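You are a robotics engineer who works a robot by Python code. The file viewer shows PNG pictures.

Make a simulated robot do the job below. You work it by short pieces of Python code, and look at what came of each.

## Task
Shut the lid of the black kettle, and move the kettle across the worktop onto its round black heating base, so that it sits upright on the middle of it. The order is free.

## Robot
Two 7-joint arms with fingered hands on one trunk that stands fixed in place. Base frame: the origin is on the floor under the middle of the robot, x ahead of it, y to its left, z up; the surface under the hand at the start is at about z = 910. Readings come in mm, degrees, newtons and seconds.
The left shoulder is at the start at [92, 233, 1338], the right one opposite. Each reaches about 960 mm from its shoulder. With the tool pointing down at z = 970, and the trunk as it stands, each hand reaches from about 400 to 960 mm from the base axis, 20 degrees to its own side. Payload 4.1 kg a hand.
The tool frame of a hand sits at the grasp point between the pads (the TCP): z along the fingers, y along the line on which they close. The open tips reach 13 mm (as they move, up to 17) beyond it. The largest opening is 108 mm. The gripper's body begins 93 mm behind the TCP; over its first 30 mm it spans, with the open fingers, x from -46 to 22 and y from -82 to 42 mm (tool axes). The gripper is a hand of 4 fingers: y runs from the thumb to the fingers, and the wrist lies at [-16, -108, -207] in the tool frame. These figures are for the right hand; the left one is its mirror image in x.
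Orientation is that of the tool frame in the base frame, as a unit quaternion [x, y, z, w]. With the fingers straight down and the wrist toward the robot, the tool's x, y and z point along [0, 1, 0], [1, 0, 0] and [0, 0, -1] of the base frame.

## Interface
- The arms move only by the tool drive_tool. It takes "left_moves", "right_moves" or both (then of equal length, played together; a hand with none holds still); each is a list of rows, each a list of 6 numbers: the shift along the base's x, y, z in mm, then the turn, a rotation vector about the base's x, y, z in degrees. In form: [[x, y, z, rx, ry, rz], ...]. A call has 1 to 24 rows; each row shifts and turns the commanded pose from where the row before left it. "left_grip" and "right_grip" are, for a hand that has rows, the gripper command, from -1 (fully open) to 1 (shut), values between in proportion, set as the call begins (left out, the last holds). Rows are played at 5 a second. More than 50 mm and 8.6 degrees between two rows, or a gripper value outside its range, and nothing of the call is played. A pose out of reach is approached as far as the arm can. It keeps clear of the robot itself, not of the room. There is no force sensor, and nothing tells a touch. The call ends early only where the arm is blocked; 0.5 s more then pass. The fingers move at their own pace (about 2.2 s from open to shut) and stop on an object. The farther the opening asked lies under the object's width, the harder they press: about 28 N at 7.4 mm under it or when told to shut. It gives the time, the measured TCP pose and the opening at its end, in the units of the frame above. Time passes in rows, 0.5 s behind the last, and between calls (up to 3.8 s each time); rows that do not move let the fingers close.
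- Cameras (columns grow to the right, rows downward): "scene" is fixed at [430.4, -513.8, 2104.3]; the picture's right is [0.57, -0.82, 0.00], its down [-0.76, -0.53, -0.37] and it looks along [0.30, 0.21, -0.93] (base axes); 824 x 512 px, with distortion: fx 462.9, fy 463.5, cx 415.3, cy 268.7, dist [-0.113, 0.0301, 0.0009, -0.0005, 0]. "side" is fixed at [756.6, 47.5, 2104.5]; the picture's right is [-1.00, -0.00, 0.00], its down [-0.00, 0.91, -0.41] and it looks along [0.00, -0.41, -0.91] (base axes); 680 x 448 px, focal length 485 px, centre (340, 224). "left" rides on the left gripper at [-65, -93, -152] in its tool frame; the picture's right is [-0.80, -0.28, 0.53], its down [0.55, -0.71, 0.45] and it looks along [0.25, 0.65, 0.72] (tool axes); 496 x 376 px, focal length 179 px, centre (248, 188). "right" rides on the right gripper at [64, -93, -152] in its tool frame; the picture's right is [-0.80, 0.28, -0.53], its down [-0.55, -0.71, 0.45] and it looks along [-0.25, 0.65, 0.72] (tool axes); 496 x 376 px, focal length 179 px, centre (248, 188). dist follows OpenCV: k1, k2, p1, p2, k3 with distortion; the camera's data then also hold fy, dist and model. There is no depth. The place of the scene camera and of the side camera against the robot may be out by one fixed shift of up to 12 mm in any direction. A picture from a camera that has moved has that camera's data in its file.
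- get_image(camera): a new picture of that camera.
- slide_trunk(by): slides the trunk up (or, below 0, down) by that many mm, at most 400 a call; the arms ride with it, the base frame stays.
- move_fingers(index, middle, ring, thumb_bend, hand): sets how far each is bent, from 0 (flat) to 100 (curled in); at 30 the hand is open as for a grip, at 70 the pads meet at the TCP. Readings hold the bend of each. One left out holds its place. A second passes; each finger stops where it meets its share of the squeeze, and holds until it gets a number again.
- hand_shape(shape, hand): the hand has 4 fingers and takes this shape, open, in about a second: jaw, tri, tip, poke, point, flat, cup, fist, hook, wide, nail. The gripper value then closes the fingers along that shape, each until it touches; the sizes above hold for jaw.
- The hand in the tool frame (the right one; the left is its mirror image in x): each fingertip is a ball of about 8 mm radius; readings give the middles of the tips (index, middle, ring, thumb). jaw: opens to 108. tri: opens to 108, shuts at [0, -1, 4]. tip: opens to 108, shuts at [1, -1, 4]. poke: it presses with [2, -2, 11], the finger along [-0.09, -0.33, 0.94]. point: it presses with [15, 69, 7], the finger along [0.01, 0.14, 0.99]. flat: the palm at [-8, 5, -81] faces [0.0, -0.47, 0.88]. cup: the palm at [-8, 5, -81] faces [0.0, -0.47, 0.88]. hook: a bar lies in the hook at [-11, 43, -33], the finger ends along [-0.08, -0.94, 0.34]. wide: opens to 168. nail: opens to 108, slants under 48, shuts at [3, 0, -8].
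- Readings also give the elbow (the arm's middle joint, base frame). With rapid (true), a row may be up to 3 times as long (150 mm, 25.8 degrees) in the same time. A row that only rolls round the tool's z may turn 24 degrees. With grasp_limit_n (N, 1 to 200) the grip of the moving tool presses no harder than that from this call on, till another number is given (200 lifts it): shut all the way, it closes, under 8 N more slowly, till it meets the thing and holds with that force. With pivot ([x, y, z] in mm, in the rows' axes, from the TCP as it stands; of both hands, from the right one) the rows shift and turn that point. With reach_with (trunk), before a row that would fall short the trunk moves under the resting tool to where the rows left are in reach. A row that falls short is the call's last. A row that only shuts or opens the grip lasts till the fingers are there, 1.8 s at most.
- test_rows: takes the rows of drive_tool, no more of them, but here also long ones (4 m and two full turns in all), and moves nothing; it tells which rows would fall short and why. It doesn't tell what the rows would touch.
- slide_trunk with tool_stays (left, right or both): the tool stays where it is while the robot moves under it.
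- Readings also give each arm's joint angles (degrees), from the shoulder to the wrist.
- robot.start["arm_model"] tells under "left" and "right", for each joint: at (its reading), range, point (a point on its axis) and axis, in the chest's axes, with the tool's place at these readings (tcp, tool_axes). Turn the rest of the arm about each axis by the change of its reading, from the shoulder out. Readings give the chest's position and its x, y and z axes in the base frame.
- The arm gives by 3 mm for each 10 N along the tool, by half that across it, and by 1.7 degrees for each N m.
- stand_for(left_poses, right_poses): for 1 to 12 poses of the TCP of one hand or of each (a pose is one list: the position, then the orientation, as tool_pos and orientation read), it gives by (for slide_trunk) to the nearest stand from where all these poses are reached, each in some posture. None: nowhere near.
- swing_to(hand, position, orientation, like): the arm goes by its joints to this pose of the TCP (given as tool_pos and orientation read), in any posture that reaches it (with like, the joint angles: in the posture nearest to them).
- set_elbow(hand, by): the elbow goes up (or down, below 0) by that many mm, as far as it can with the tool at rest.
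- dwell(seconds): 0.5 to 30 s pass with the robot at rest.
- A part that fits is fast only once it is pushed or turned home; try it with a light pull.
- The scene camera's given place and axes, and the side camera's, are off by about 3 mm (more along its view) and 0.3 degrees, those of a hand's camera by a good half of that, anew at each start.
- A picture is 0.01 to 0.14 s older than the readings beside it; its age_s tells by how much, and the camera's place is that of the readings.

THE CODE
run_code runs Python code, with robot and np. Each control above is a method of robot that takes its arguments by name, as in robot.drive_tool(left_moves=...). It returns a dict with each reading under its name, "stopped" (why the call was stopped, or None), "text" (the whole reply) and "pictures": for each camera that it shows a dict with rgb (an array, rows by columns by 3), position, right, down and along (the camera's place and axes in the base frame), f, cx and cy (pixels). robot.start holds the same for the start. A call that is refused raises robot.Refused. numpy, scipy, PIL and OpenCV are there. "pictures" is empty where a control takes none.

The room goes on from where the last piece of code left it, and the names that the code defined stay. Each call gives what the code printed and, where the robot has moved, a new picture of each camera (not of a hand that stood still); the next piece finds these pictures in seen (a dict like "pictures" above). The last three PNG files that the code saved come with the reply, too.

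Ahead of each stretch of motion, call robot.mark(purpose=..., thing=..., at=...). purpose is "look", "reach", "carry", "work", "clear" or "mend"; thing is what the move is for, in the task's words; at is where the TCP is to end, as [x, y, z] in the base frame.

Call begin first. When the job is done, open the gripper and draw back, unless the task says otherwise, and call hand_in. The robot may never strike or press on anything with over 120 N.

Request:
begin()

```text
The code runs in /workdir/runs/start0.
time_s: 0.0
left_tool_pos: [591.5, 147.9, 1326.8]
left_orientation: [0.708, 0.707, 0.0, -0.001]
left_grip_width: 107.4
left_shape: jaw
left_bend: [30.0, 30.0, 30.0, 30.0]
left_fingertips: [[-8.8, 60.7, 3.8], [9.8, 61.2, 3.1], [28.0, 61.5, -0.3], [6.8, -61.0, 2.5]]
left_joint angles: [86.9, 61.9, -52.2, 126.7, 74.7, -98.0, 80.4]
left_elbow: [382.4, 474.1, 1417.8]
right_tool_pos: [506.1, -336.6, 1375.4]
right_orientation: [0.707, 0.708, 0.0, 0.0]
right_grip_width: 107.6
right_shape: jaw
right_bend: [30.0, 30.0, 30.0, 30.0]
right_fingertips: [[8.2, 61.1, 2.7], [-9.7, 61.3, 3.8], [-28.2, 62.1, 0.6], [-7.2, -61.3, 1.6]]
right_joint angles: [68.9, 89.0, -24.5, 109.5, -90.4, 95.5, -140.9]
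right_elbow: [223.1, -586.2, 1418.7]
trunk travel left (down, up): [-825.0, 115.0]
chest position: [5.0, 0.0, 1319.2]
chest axes: [[1.0, 0.0004, -0.0037], [-0.0004, 1.0, 0.0008], [0.0037, -0.0008, 1.0]]
at 0 s; pictures: scene, right, left, side
```

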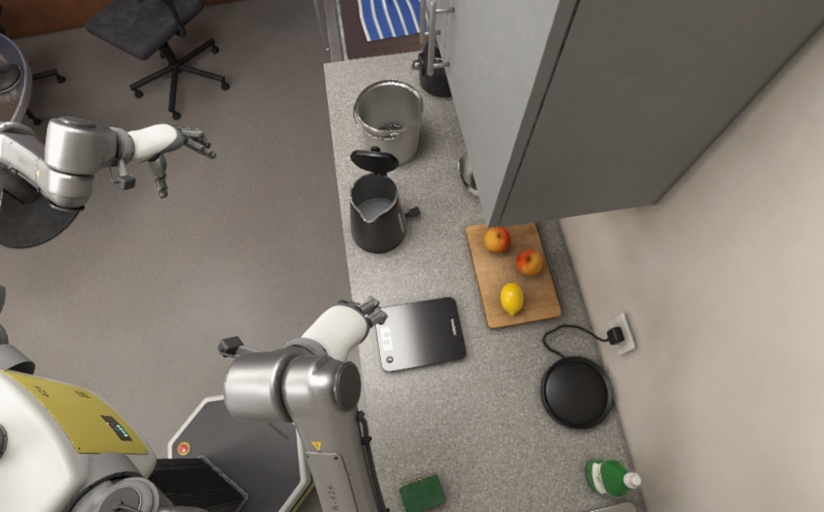

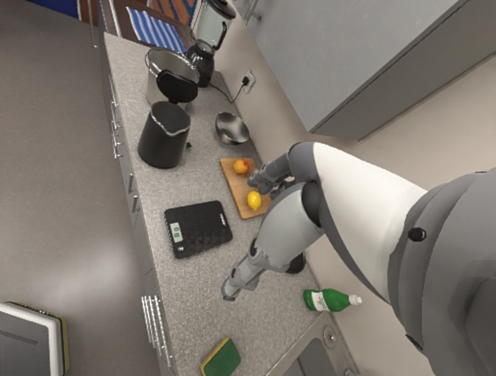

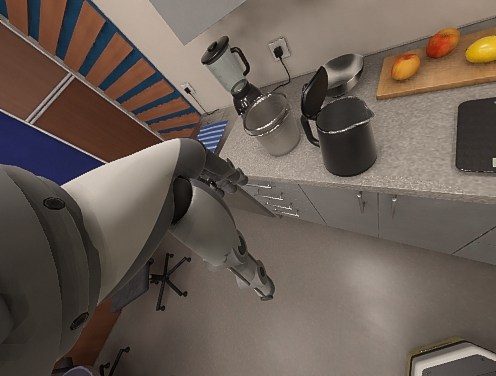

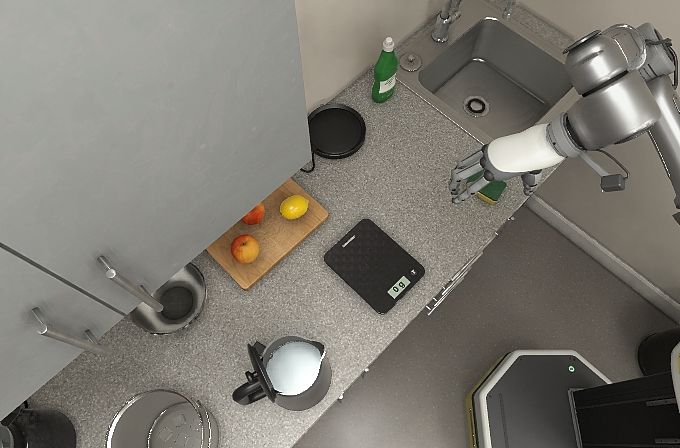

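```python
import numpy as np, cv2, json
from PIL import Image
S=robot.start
print(S.keys())
for k,v in S['pictures'].items():
    print(k,{a:(b if a!='rgb' else b.shape) for a,b in v.items()})
print(json.dumps(S['arm_model'],default=str))
def crop(p,box,s,name):
    im=Image.fromarray(p['rgb']).crop(box)
    im=im.resize((im.width*s,im.height*s),Image.BICUBIC); im.save(name)
P=S['pictures']
crop(P['scene'],(320,120,450,270),7,'a.png')
crop(P['side'],(215,315,355,425),7,'b.png')
crop(P['left'],(280,50,400,190),7,'c.png')
```

```text
dict_keys(['stopped', 'text', 'time_s', 'left_tool_pos', 'left_orientation', 'left_grip_width', 'left_shape', 'left_bend', 'left_fingertips', 'left_joint angles', 'left_elbow', 'right_tool_pos', 'right_orientation', 'right_grip_width', 'right_shape', 'right_bend', 'right_fingertips', 'right_joint angles', 'right_elbow', 'trunk travel left (down, up)', 'chest position', 'chest axes', 'pictures', 'arm_model'])
scene {'position': array([ 430.4, -513.8, 2104.3]), 'right': array([ 0.5736, -0.8191,  0.    ]), 'down': array([-0.7608, -0.5328, -0.3705]), 'along': array([ 0.3035,  0.2125, -0.9288]), 'f': 462.9, 'cx': 415.3, 'cy': 268.7, 'fy': 463.5, 'dist': array([-0.113 ,  0.0301,  0.0009, -0.0005,  0.    ]), 'model': 'radial', 'age_s': 0.085, 'rgb': (512, 824, 3)}
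right {'position': array([ 413.3, -272.9, 1526.7]), 'right': array([ 0.2854, -0.7976,  0.5315]), 'down': array([-0.7053, -0.5502, -0.447 ]), 'along': array([ 0.6489, -0.2473, -0.7195]), 'f': 178.9, 'cx': 248.0, 'cy': 188.0, 'age_s': 0.022, 'rgb': (376, 496, 3)}
left {'position': array([ 500.1,   84.5, 1479.9]), 'right': array([-0.2826, -0.7971, -0.5336]), 'down': array([-0.7058,  0.5495, -0.4471]), 'along': array([ 0.6496,  0.2503, -0.7179]), 'f': 178.9, 'cx': 248.0, 'cy': 188.0, 'age_s': 0.051, 'rgb': (376, 496, 3)}
side {'position': array([ 756.6,   47.5, 2104.5]), 'right': array([-1.e+00, -7.e-04,  0.e+00]), 'down': array([-6.000e-04,  9.135e-01, -4.068e-01]), 'along': array([ 3.000e-04, -4.068e-01, -9.135e-01]), 'f': 484.6, 'cx': 340.0, 'cy': 224.0, 'age_s': 0.101, 'rgb': (448, 680, 3)}
{"left": {"at": [86.92, 61.89, -52.21, 126.7, 74.74, -98.0, 80.43], "range": [[-66.0, 170.0], [-23.0, 147.0], [-147.0, 147.0], [2.0, 144.0], [-164.0, 164.0], [-115.0, 115.0], [-172.0, 172.0]], "point": [[65.2, 166.7, 0.4], [86.8, 234.2, 20.1], [168.3, 312.7, 40.0], [376.8, 473.6, 98.9], [410.7, 374.4, 133.0], [472.3, 166.1, 219.4], [505.6, 166.0, 175.7]], "axis": [[0.0011, -0.9556, -0.2947], [0.0503, -0.2943, 0.9544], [-0.7091, -0.6834, -0.1734], [0.3912, -0.1767, -0.9032], [-0.0465, 0.9763, -0.2112], [-0.7838, -0.1667, -0.5982], [-0.6068, 0.0006, 0.7949]], "slides": [false, false, false, false, false, false, false], "tcp": [581.8, 149.7, 13.1], "tool_axes": [[-0.0001, 1.0, -0.0008], [1.0, 0.0001, 0.0062], [0.0062, -0.0008, -1.0]]}, "right": {"at": [68.91, 88.97, -24.49, 109.49, -90.36, 95.51, -140.94], "range": [[-66.0, 170.0], [-23.0, 147.0], [-147.0, 147.0], [2.0, 144.0], [-164.0, 164.0], [-115.0, 115.0], [-172.0, 172.0]], "point": [[65.2, -164.6, 0.7], [85.4, -234.1, 14.1], [118.8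, -342.1, 34.2], [218.7, -583.7, 101.3], [293.3, -541.8, 170.8], [385.4, -350.2, 268.1], [418.8, -350.2, 224.4]], "axis": [[-0.0011, -0.9551, 0.2963], [-0.3565, -0.2764, -0.8925], [0.2911, -0.9405, 0.1751], [-0.6601, -0.065, 0.7484], [0.5557, 0.6281, 0.5447], [-0.5013, 0.7758, -0.3831], [0.6068, -0.0004, -0.7949]], "slides": [false, false, false, false, false, false, false], "tcp": [494.9, -334.2, 61.8], "tool_axes": [[-0.0006, 1.0, -0.001], [1.0, 0.0006, 0.0062], [0.0062, -0.001, -1.0]]}}
at 0 s; pictures: a.png, b.png, c.png
```

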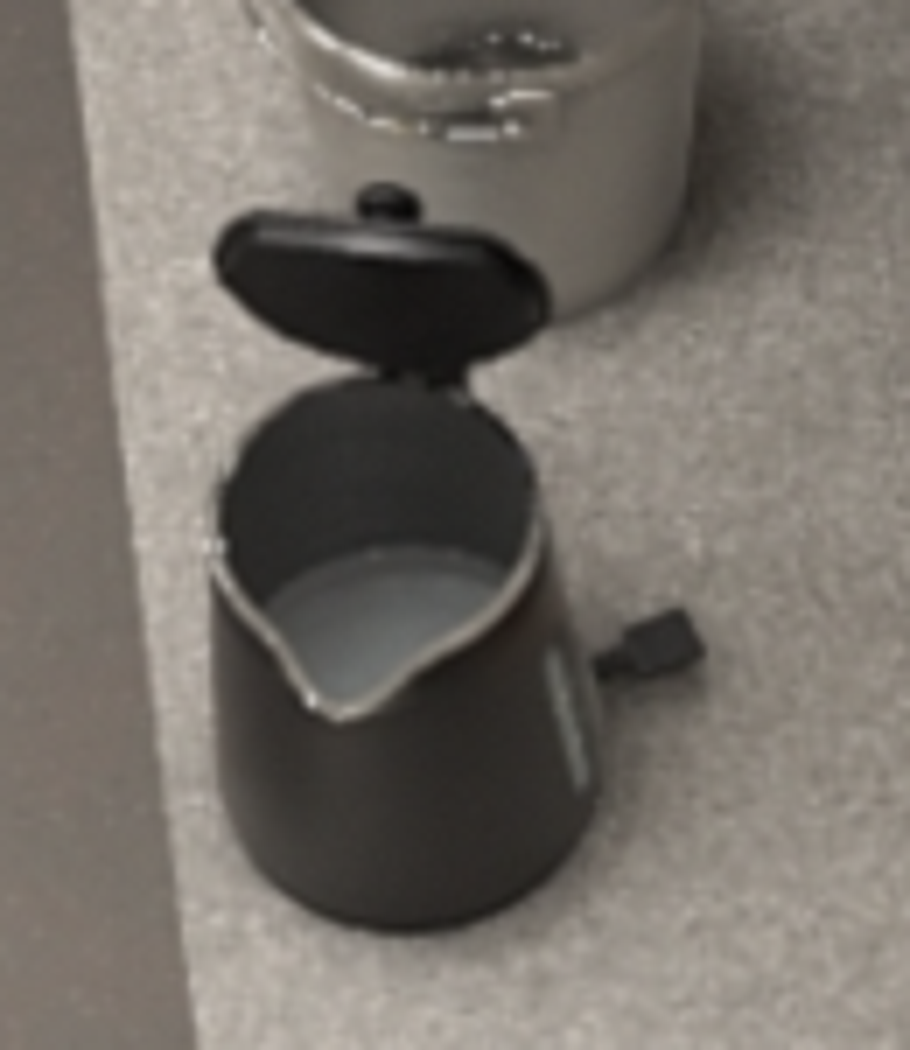

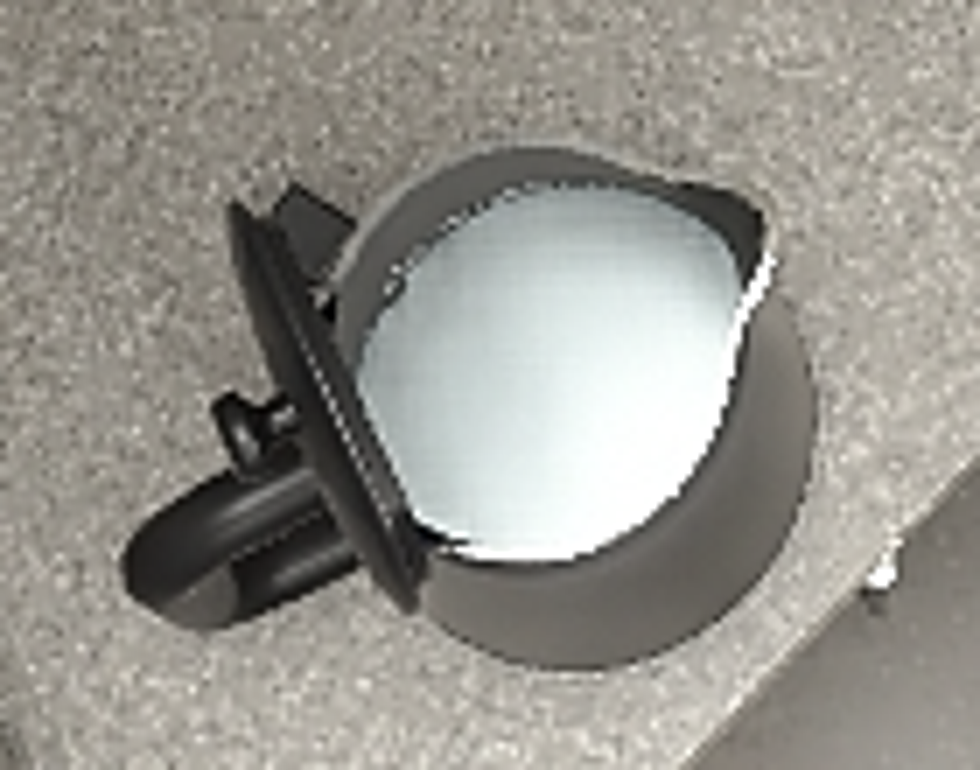

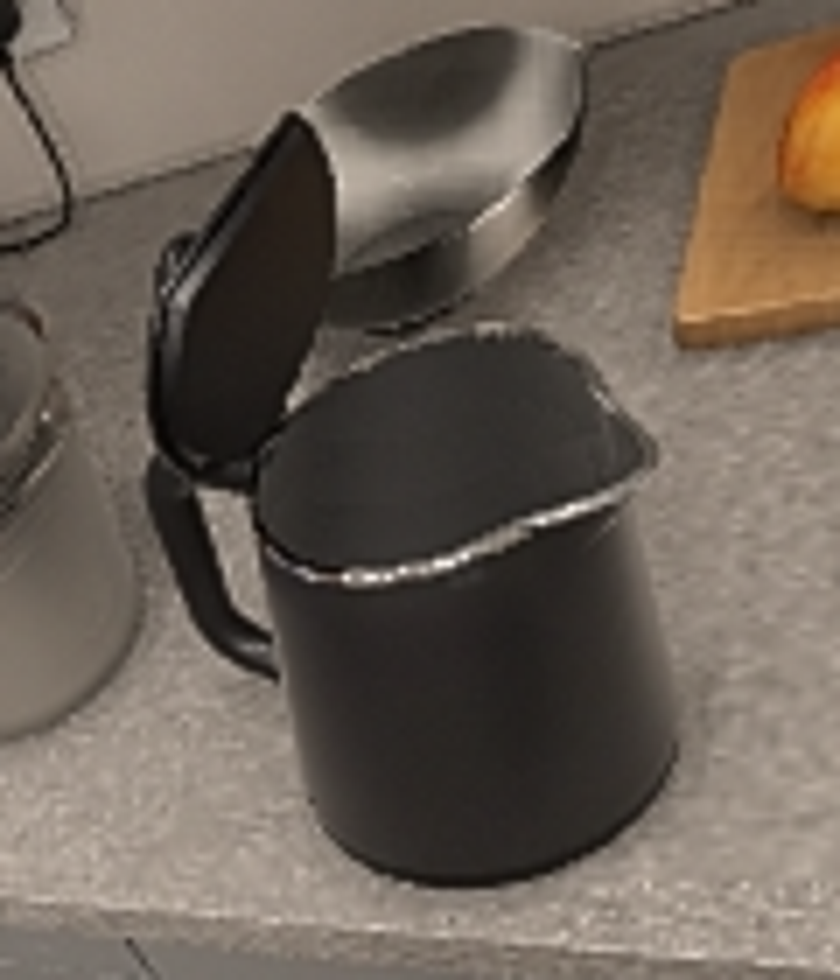

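```python
P0={k:dict(v) for k,v in S['pictures'].items()}
def proj(c,X):
    X=np.atleast_2d(np.asarray(X,float))-c['position']
    z=X@c['along']; x=X@c['right']/z; y=X@c['down']/z
    if 'dist' in c:
        k1,k2,p1,p2,k3=c['dist']; r2=x*x+y*y; g=1+k1*r2+k2*r2**2+k3*r2**3
        x,y=x*g+2*p1*x*y+p2*(r2+2*x*x), y*g+p1*(r2+2*y*y)+2*p2*x*y
    return np.stack([c['f']*x+c['cx'],c.get('fy',c['f'])*y+c['cy']],-1)
def ray(c,uv):
    x=(uv[0]-c['cx'])/c['f']; y=(uv[1]-c['cy'])/c.get('fy',c['f'])
    if 'dist' in c:
        x,y=cv2.undistortPoints(np.array([[[x,y]]],float),np.eye(3),np.array(c['dist'],float))[0,0]
    d=c['along']+x*c['right']+y*c['down']; return d/np.linalg.norm(d)
def onz(c,uv,z):
    d=ray(c,uv); return c['position']+d*(z-c['position'][2])/d[2]
def tri(obs):
    A=np.zeros((3,3));b=np.zeros(3)
    for c,uv in obs:
        d=ray(c,uv);M=np.eye(3)-np.outer(d,d);A+=M;b+=M@c['position']
    X=np.linalg.solve(A,b)
    return X,[np.round(proj(c,X)[0]-uv,1) for c,uv in obs]
def ortho(c,z,x0=300,x1=1400,y0=-1100,y1=400,s=0.7):
    xs=np.arange(x1,x0,-1/s); ys=np.arange(y1,y0,-1/s)
    Y,X=np.meshgrid(ys,xs)
    pts=np.stack([X.ravel(),Y.ravel(),np.full(X.size,z)],-1)
    uv=proj(c,pts).reshape(X.shape+(2,)).astype(np.float32)
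    im=cv2.remap(c['rgb'],uv[...,0]-.5,uv[...,1]-.5,cv2.INTER_CUBIC)
    for x in range(int(np.ceil(x0/100)*100),x1,100):
        r=int((x1-x)*s); cv2.line(im,(0,r),(im.shape[1],r),(255,255,0),1); cv2.putText(im,str(x),(2,r-2),0,.4,(255,0,0),1)
    for y in range(int(np.ceil(y0/100)*100),y1,100):
        r=int((y1-y)*s); cv2.line(im,(r,0),(r,im.shape[0]),(255,255,0),1); cv2.putText(im,str(y),(r+2,12),0,.4,(255,0,0),1)
    return im
Image.fromarray(ortho(P0['scene'],910)).save('a.png')
Image.fromarray(ortho(P0['side'],910)).save('b.png')
crop(P0['right'],(110,30,260,190),6,'c.png')
```

```text
at 0 s; pictures: a.png, b.png, c.png
```

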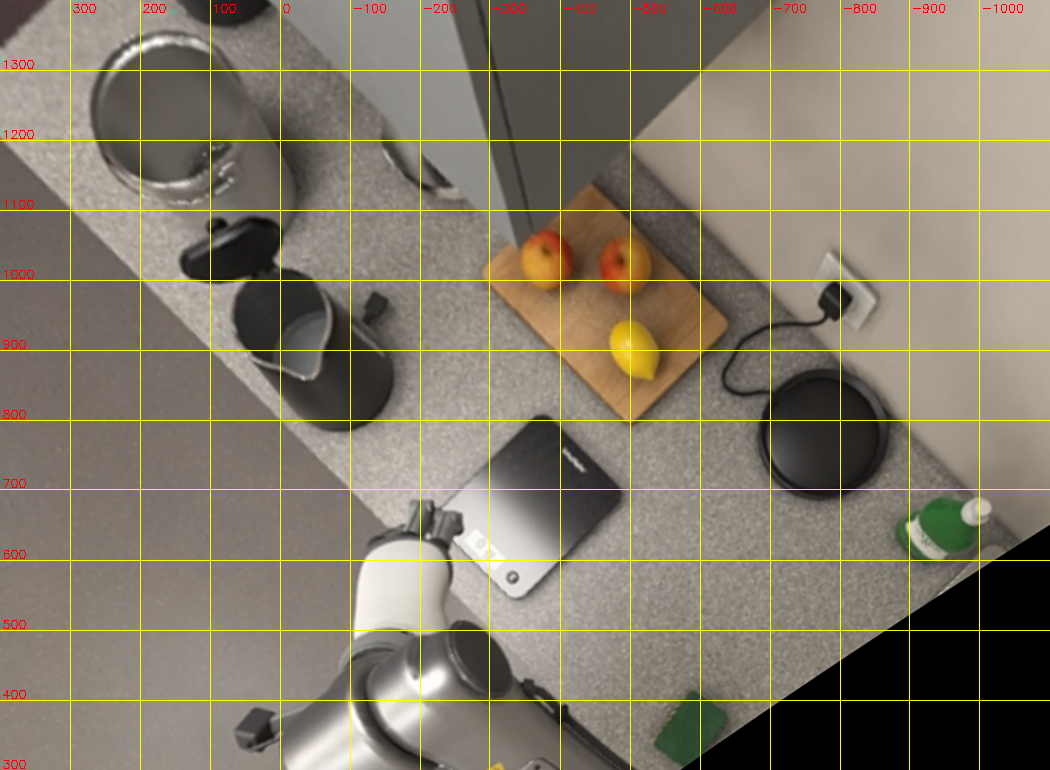

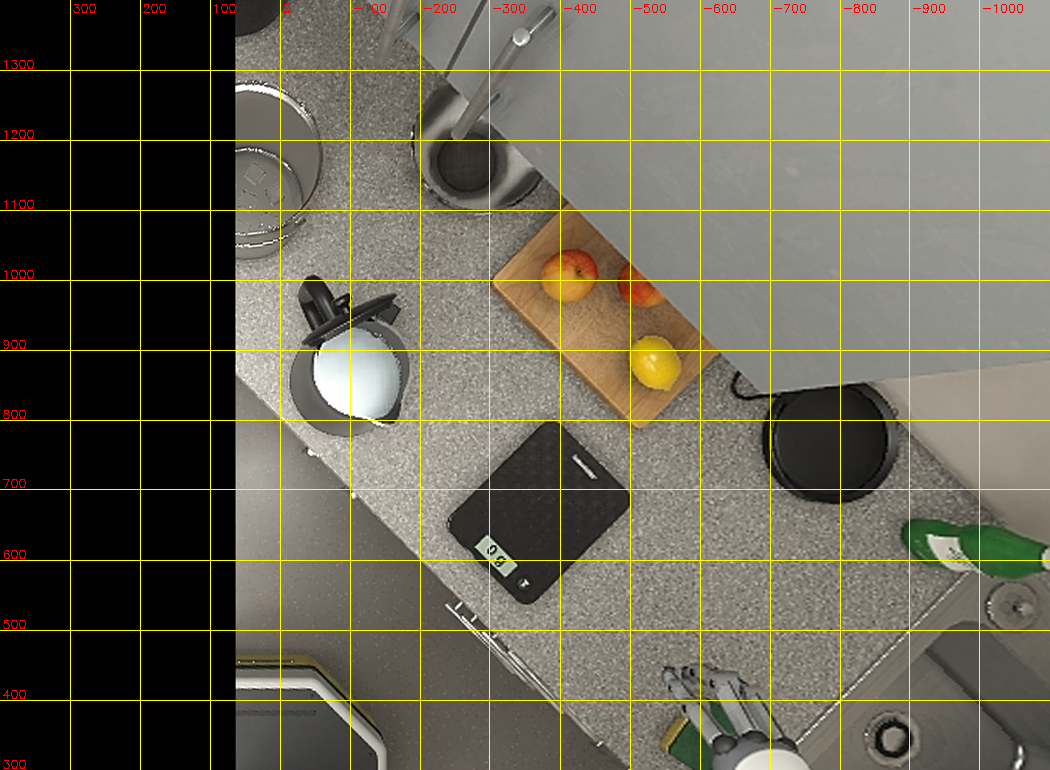

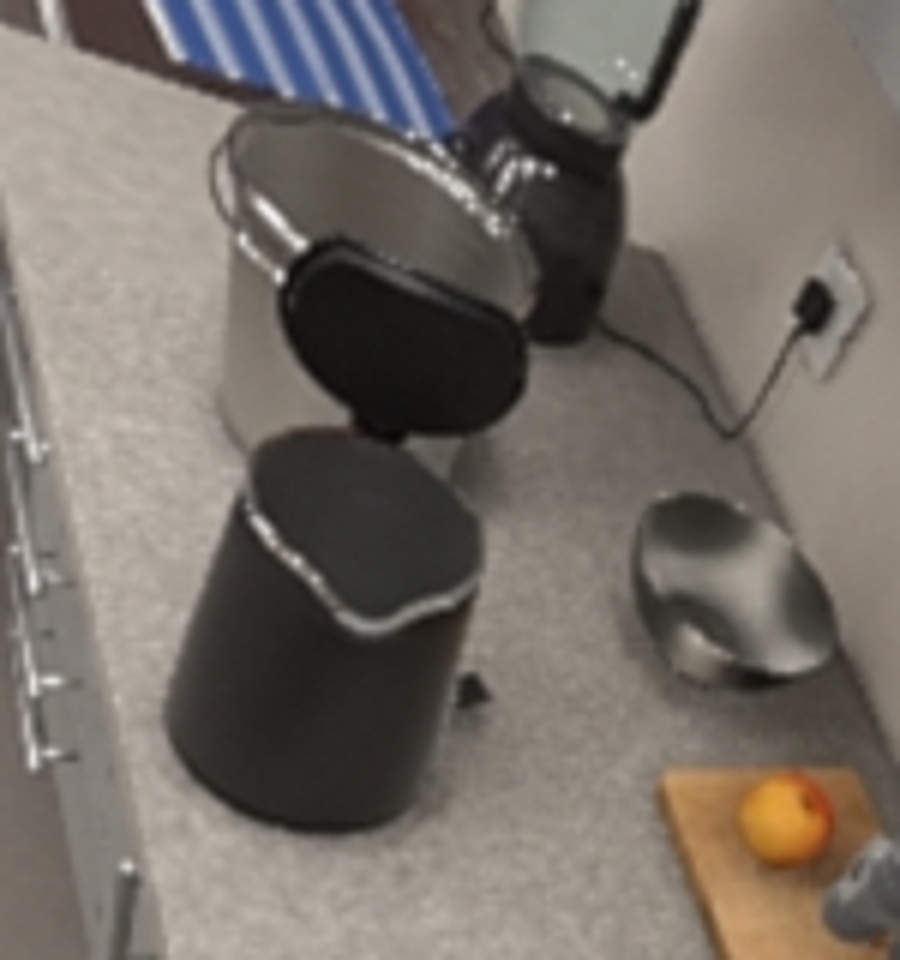

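```python
sc,sd,lc,rc=P0['scene'],P0['side'],P0['left'],P0['right']
A=lambda u,v:np.array([u/7+320,v/7+120]); B=lambda u,v:np.array([u/7+215,v/7+315]); C=lambda u,v:np.array([u/7+280,v/7+50]); D=lambda u,v:np.array([u/6+110,v/6+30])
print('spout',tri([(sc,A(335,715)),(sd,B(768,222))]))
print('spout',tri([(lc,C(657,460)),(rc,D(365,630))]))
print('spout',tri([(sc,A(335,715)),(sd,B(768,222)),(lc,C(657,460)),(rc,D(365,630))]))
print('knob',tri([(sc,A(388,203)),(sd,B(237,432))]))
print('switch',tri([(sc,A(682,607)),(sd,B(292,183))]))
def zoom(c,box,s,name,pts=None,gamma=0.6,grid=10):
    im=c['rgb'].astype(float)/255
    im=(im**gamma*255).astype(np.uint8)
    im=np.array(Image.fromarray(im).crop(box).resize(((box[2]-box[0])*s,(box[3]-box[1])*s),Image.BICUBIC))
    if grid:
        for u in range(int(np.ceil(box[0]/grid)*grid),box[2],grid):
            x=(u-box[0])*s; cv2.line(im,(x,0),(x,8),(255,0,0),1); cv2.putText(im,str(u),(x-10,20),0,.35,(255,0,0),1)
        for v in range(int(np.ceil(box[1]/grid)*grid),box[3],grid):
            y=(v-box[1])*s; cv2.line(im,(0,y),(8,y),(255,0,0),1); cv2.putText(im,str(v),(10,y+4),0,.35,(255,0,0),1)
    if pts is not None:
        for X,col in pts:
            for u,v in proj(c,X):
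                cv2.circle(im,(int((u-box[0])*s),int((v-box[1])*s)),1,col,-1)
    if name: Image.fromarray(im).save(name)
    return im
zoom(sc,(335,135,435,260),8,'a.png')
zoom(sd,(225,325,340,420),9,'b.png')
zoom(lc,(290,58,385,182),8,'c.png')
```

```text
spout (array([ 787.6917123 , -123.87259582, 1112.17368149]), [array([-0.1,  0. ]), array([-0.1, -0. ])])
spout (array([ 803.05967475, -136.29973418, 1098.77240942]), [array([0.7, 1.3]), array([ 0.7, -0.9])])
spout (array([ 789.85179295, -129.11104636, 1111.74548569]), [array([2.2, 0.6]), array([-1.1, -2.6]), array([1.8, 1.8]), array([-3.1, -3.1])])
knob (array([ 919.98298227,  -55.61784108, 1202.04087736]), [array([-0.1,  0.1]), array([-0.2, -0.1])])
switch (array([ 947.17157004, -157.96340447,  989.00910025]), [array([-0.3,  0.2]), array([-0.4, -0.2])])
at 0 s; pictures: a.png, b.png, c.png
```

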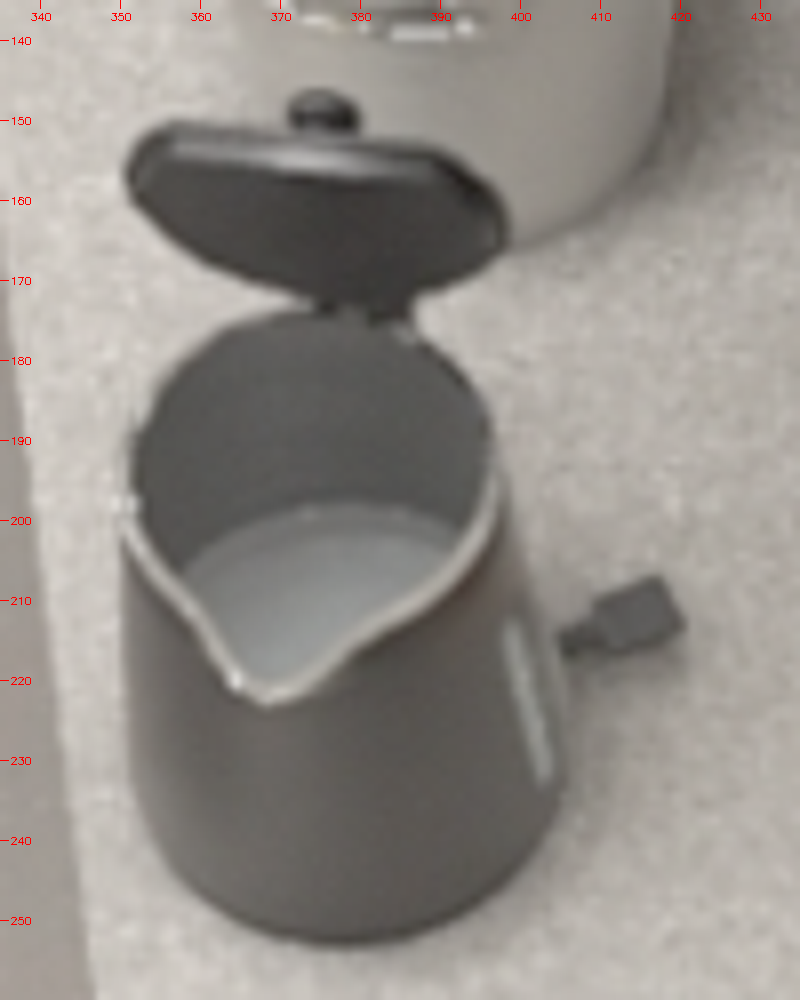

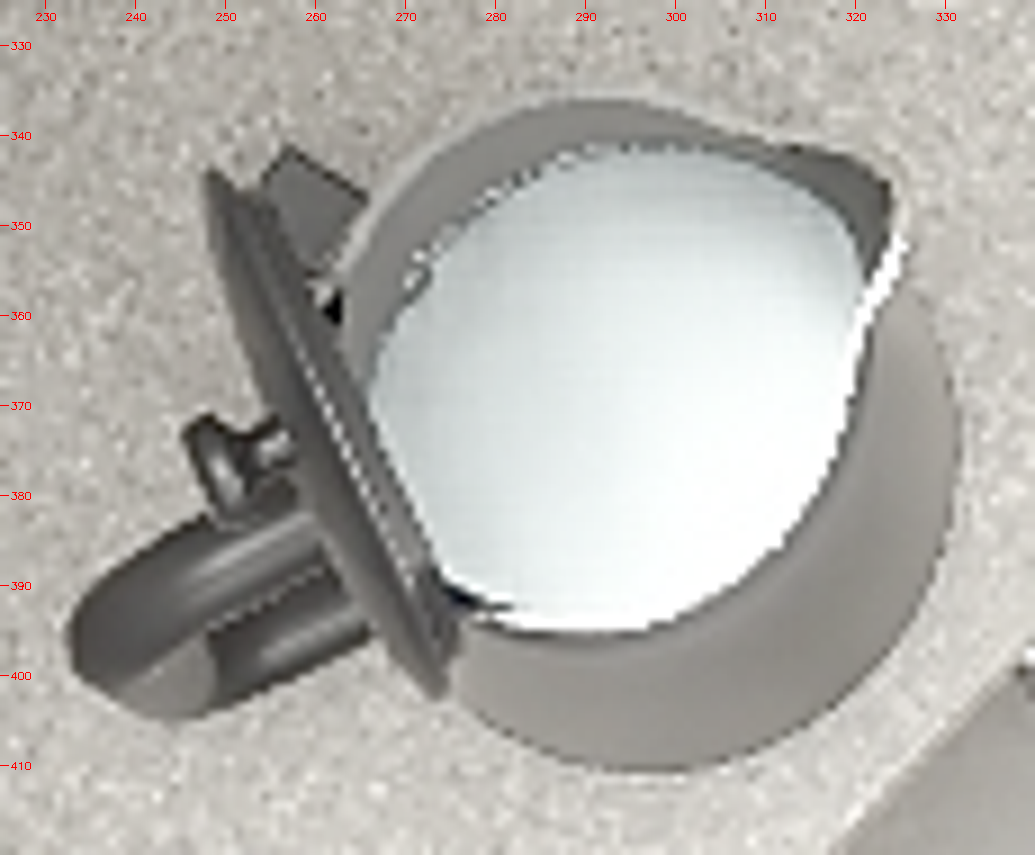

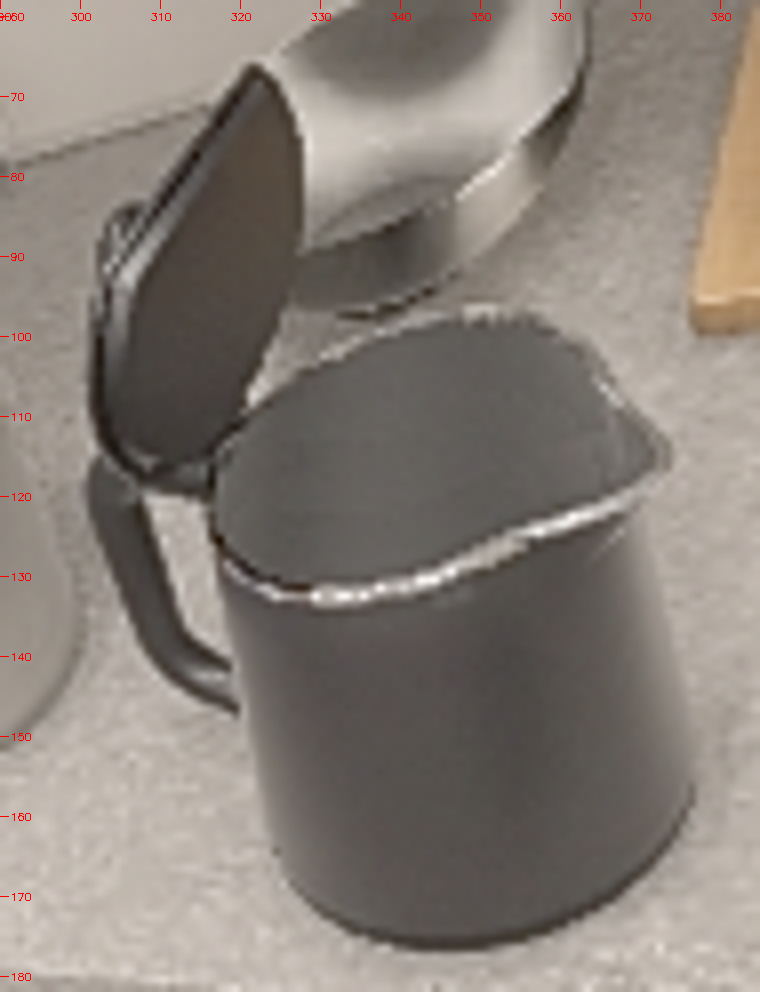

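```python
from scipy.spatial.transform import Rotation as R
def tips(r,h):
    Rm=R.from_quat(r[h+'_orientation']).as_matrix()
    return np.array(r[h+'_fingertips'])@Rm.T+np.array(r[h+'_tool_pos'])
tl,tr=tips(S,'left'),tips(S,'right')
print(tl,tr)
zoom(sc,(130,110,230,210),9,'a.png',[(tl,(255,0,0))])
zoom(sd,(440,135,550,215),9,'b.png',[(tr,(255,0,0))])
zoom(sc,(330,280,410,340),9,'c.png',[(tr,(255,0,0))])
```

```text
[[ 652.18206458  139.0196581  1322.90172268]
 [ 652.70936057  157.61792463 1323.6272852 ]
 [ 653.03990475  175.8126555  1327.05256025]
 [ 530.50620888  154.7896805  1324.39588938]] [[ 567.18834887 -328.31364781 1372.7       ]
 [ 567.41364901 -346.21334724 1371.6       ]
 [ 568.23979661 -364.71219802 1374.8       ]
 [ 444.81023791 -343.88663587 1373.8       ]]
at 0 s; pictures: a.png, b.png, c.png
```

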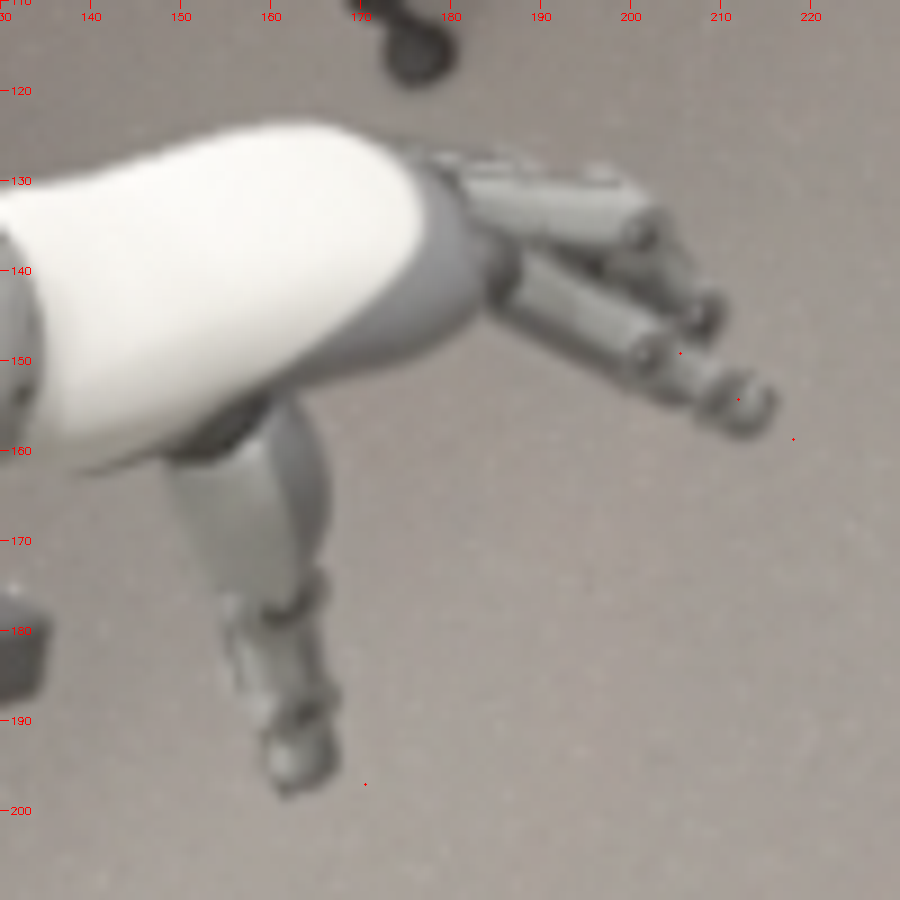

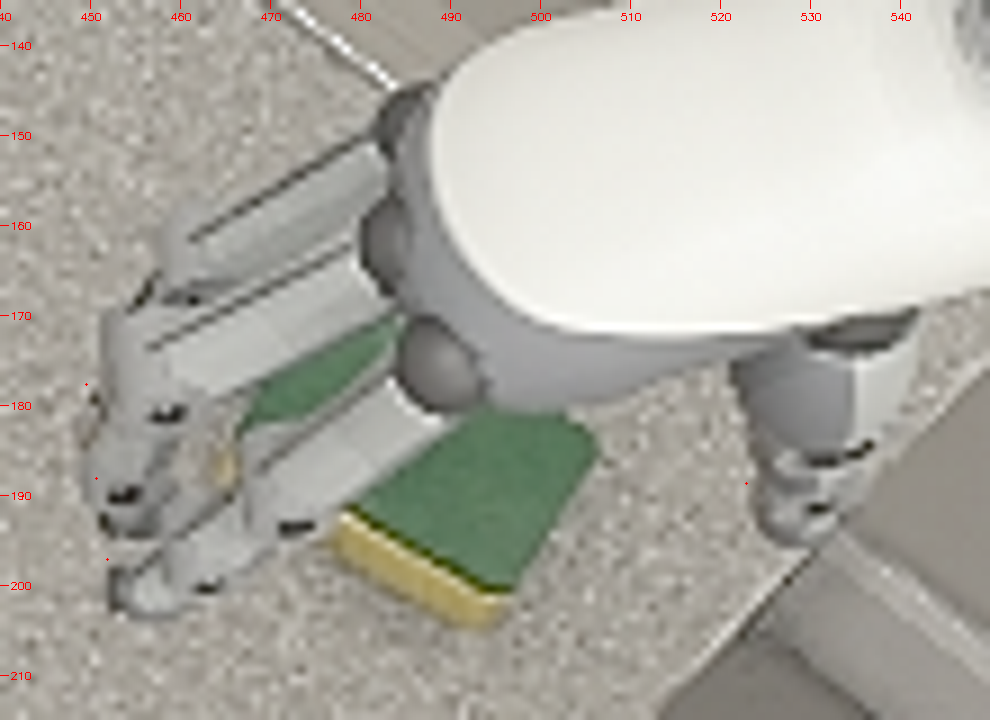

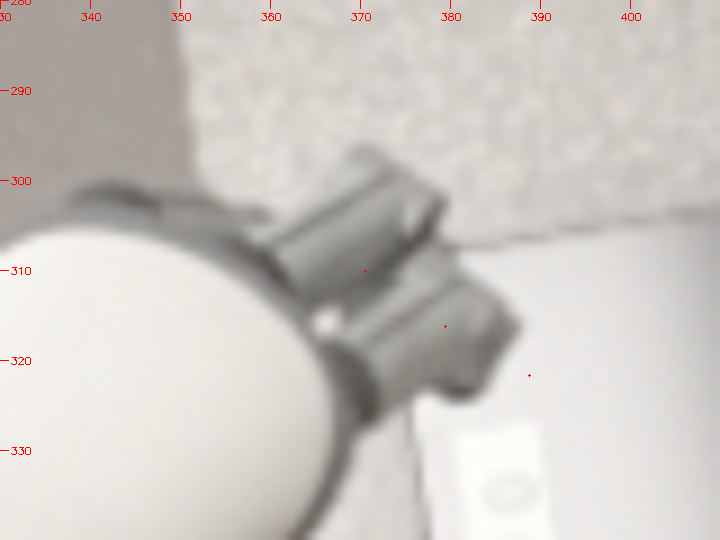

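```python
zoom(sc,(370,210,570,380),5,'a.png',gamma=.8)
zoom(sd,(195,165,435,325),5,'b.png',gamma=.8)
zoom(rc,(155,145,285,265),8,'c.png',gamma=.8)
```

```text
at 0 s; pictures: a.png, b.png, c.png
```

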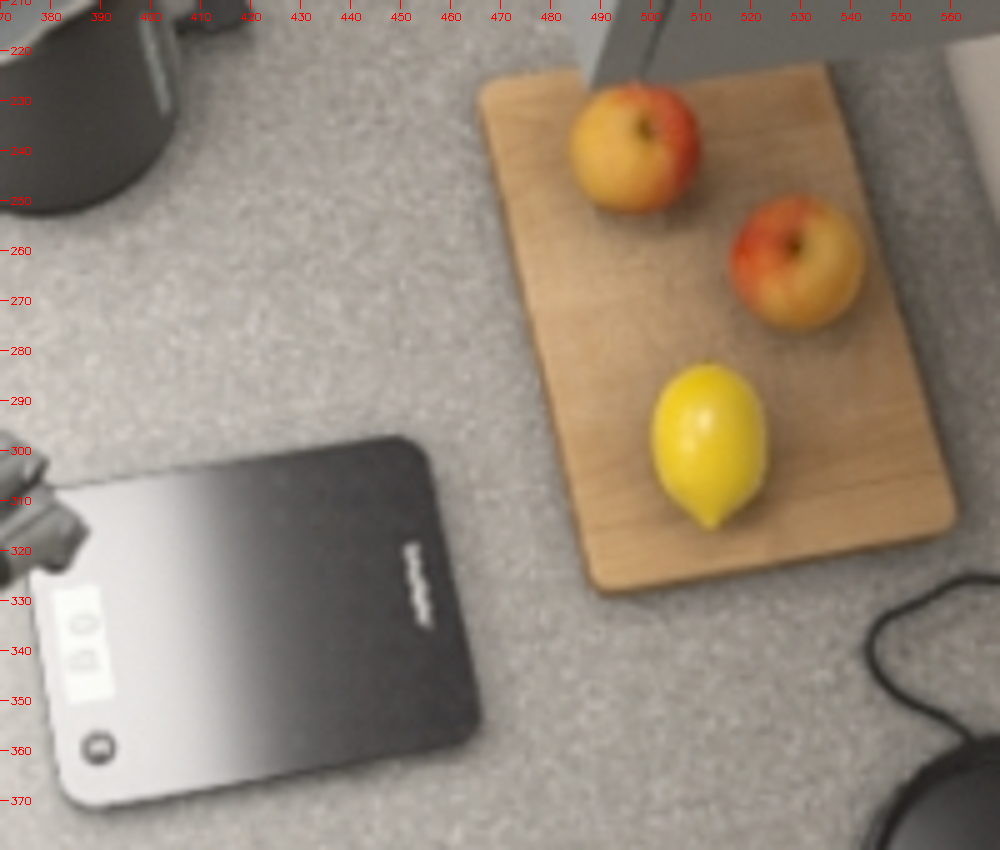

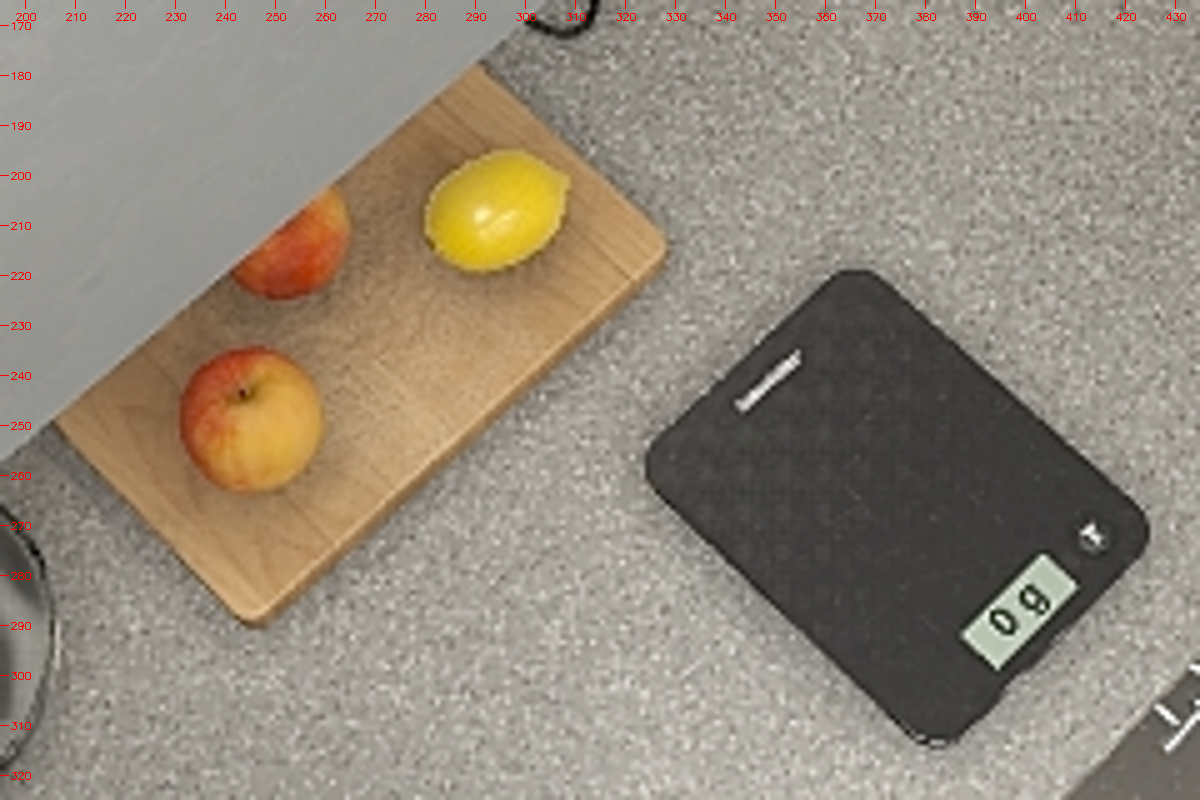

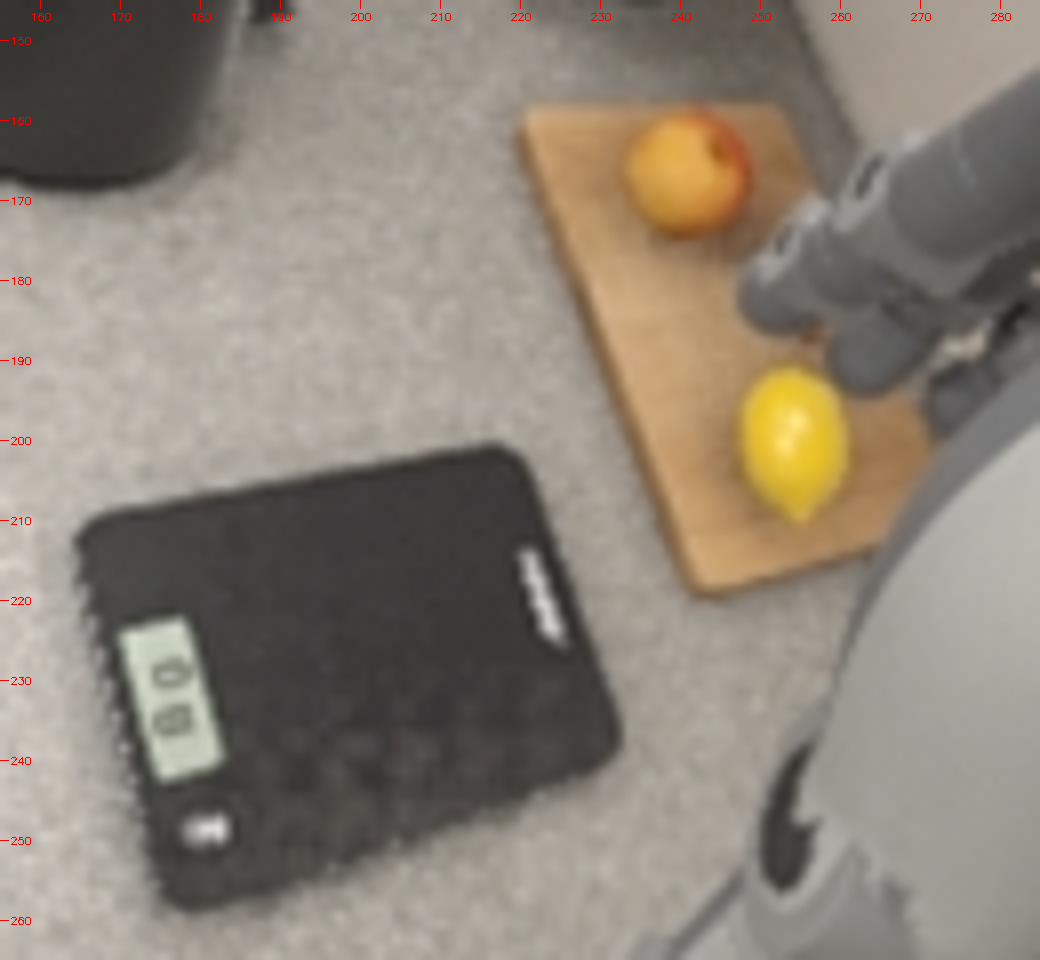

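```python
zoom(lc,(366,15,496,185),6,'a.png',gamma=.8)
zoom(sc,(525,305,655,440),7,'b.png',gamma=.5)
zoom(sd,(290,30,410,180),7,'c.png',gamma=.5)
```

```text
at 0 s; pictures: a.png, b.png, c.png
```

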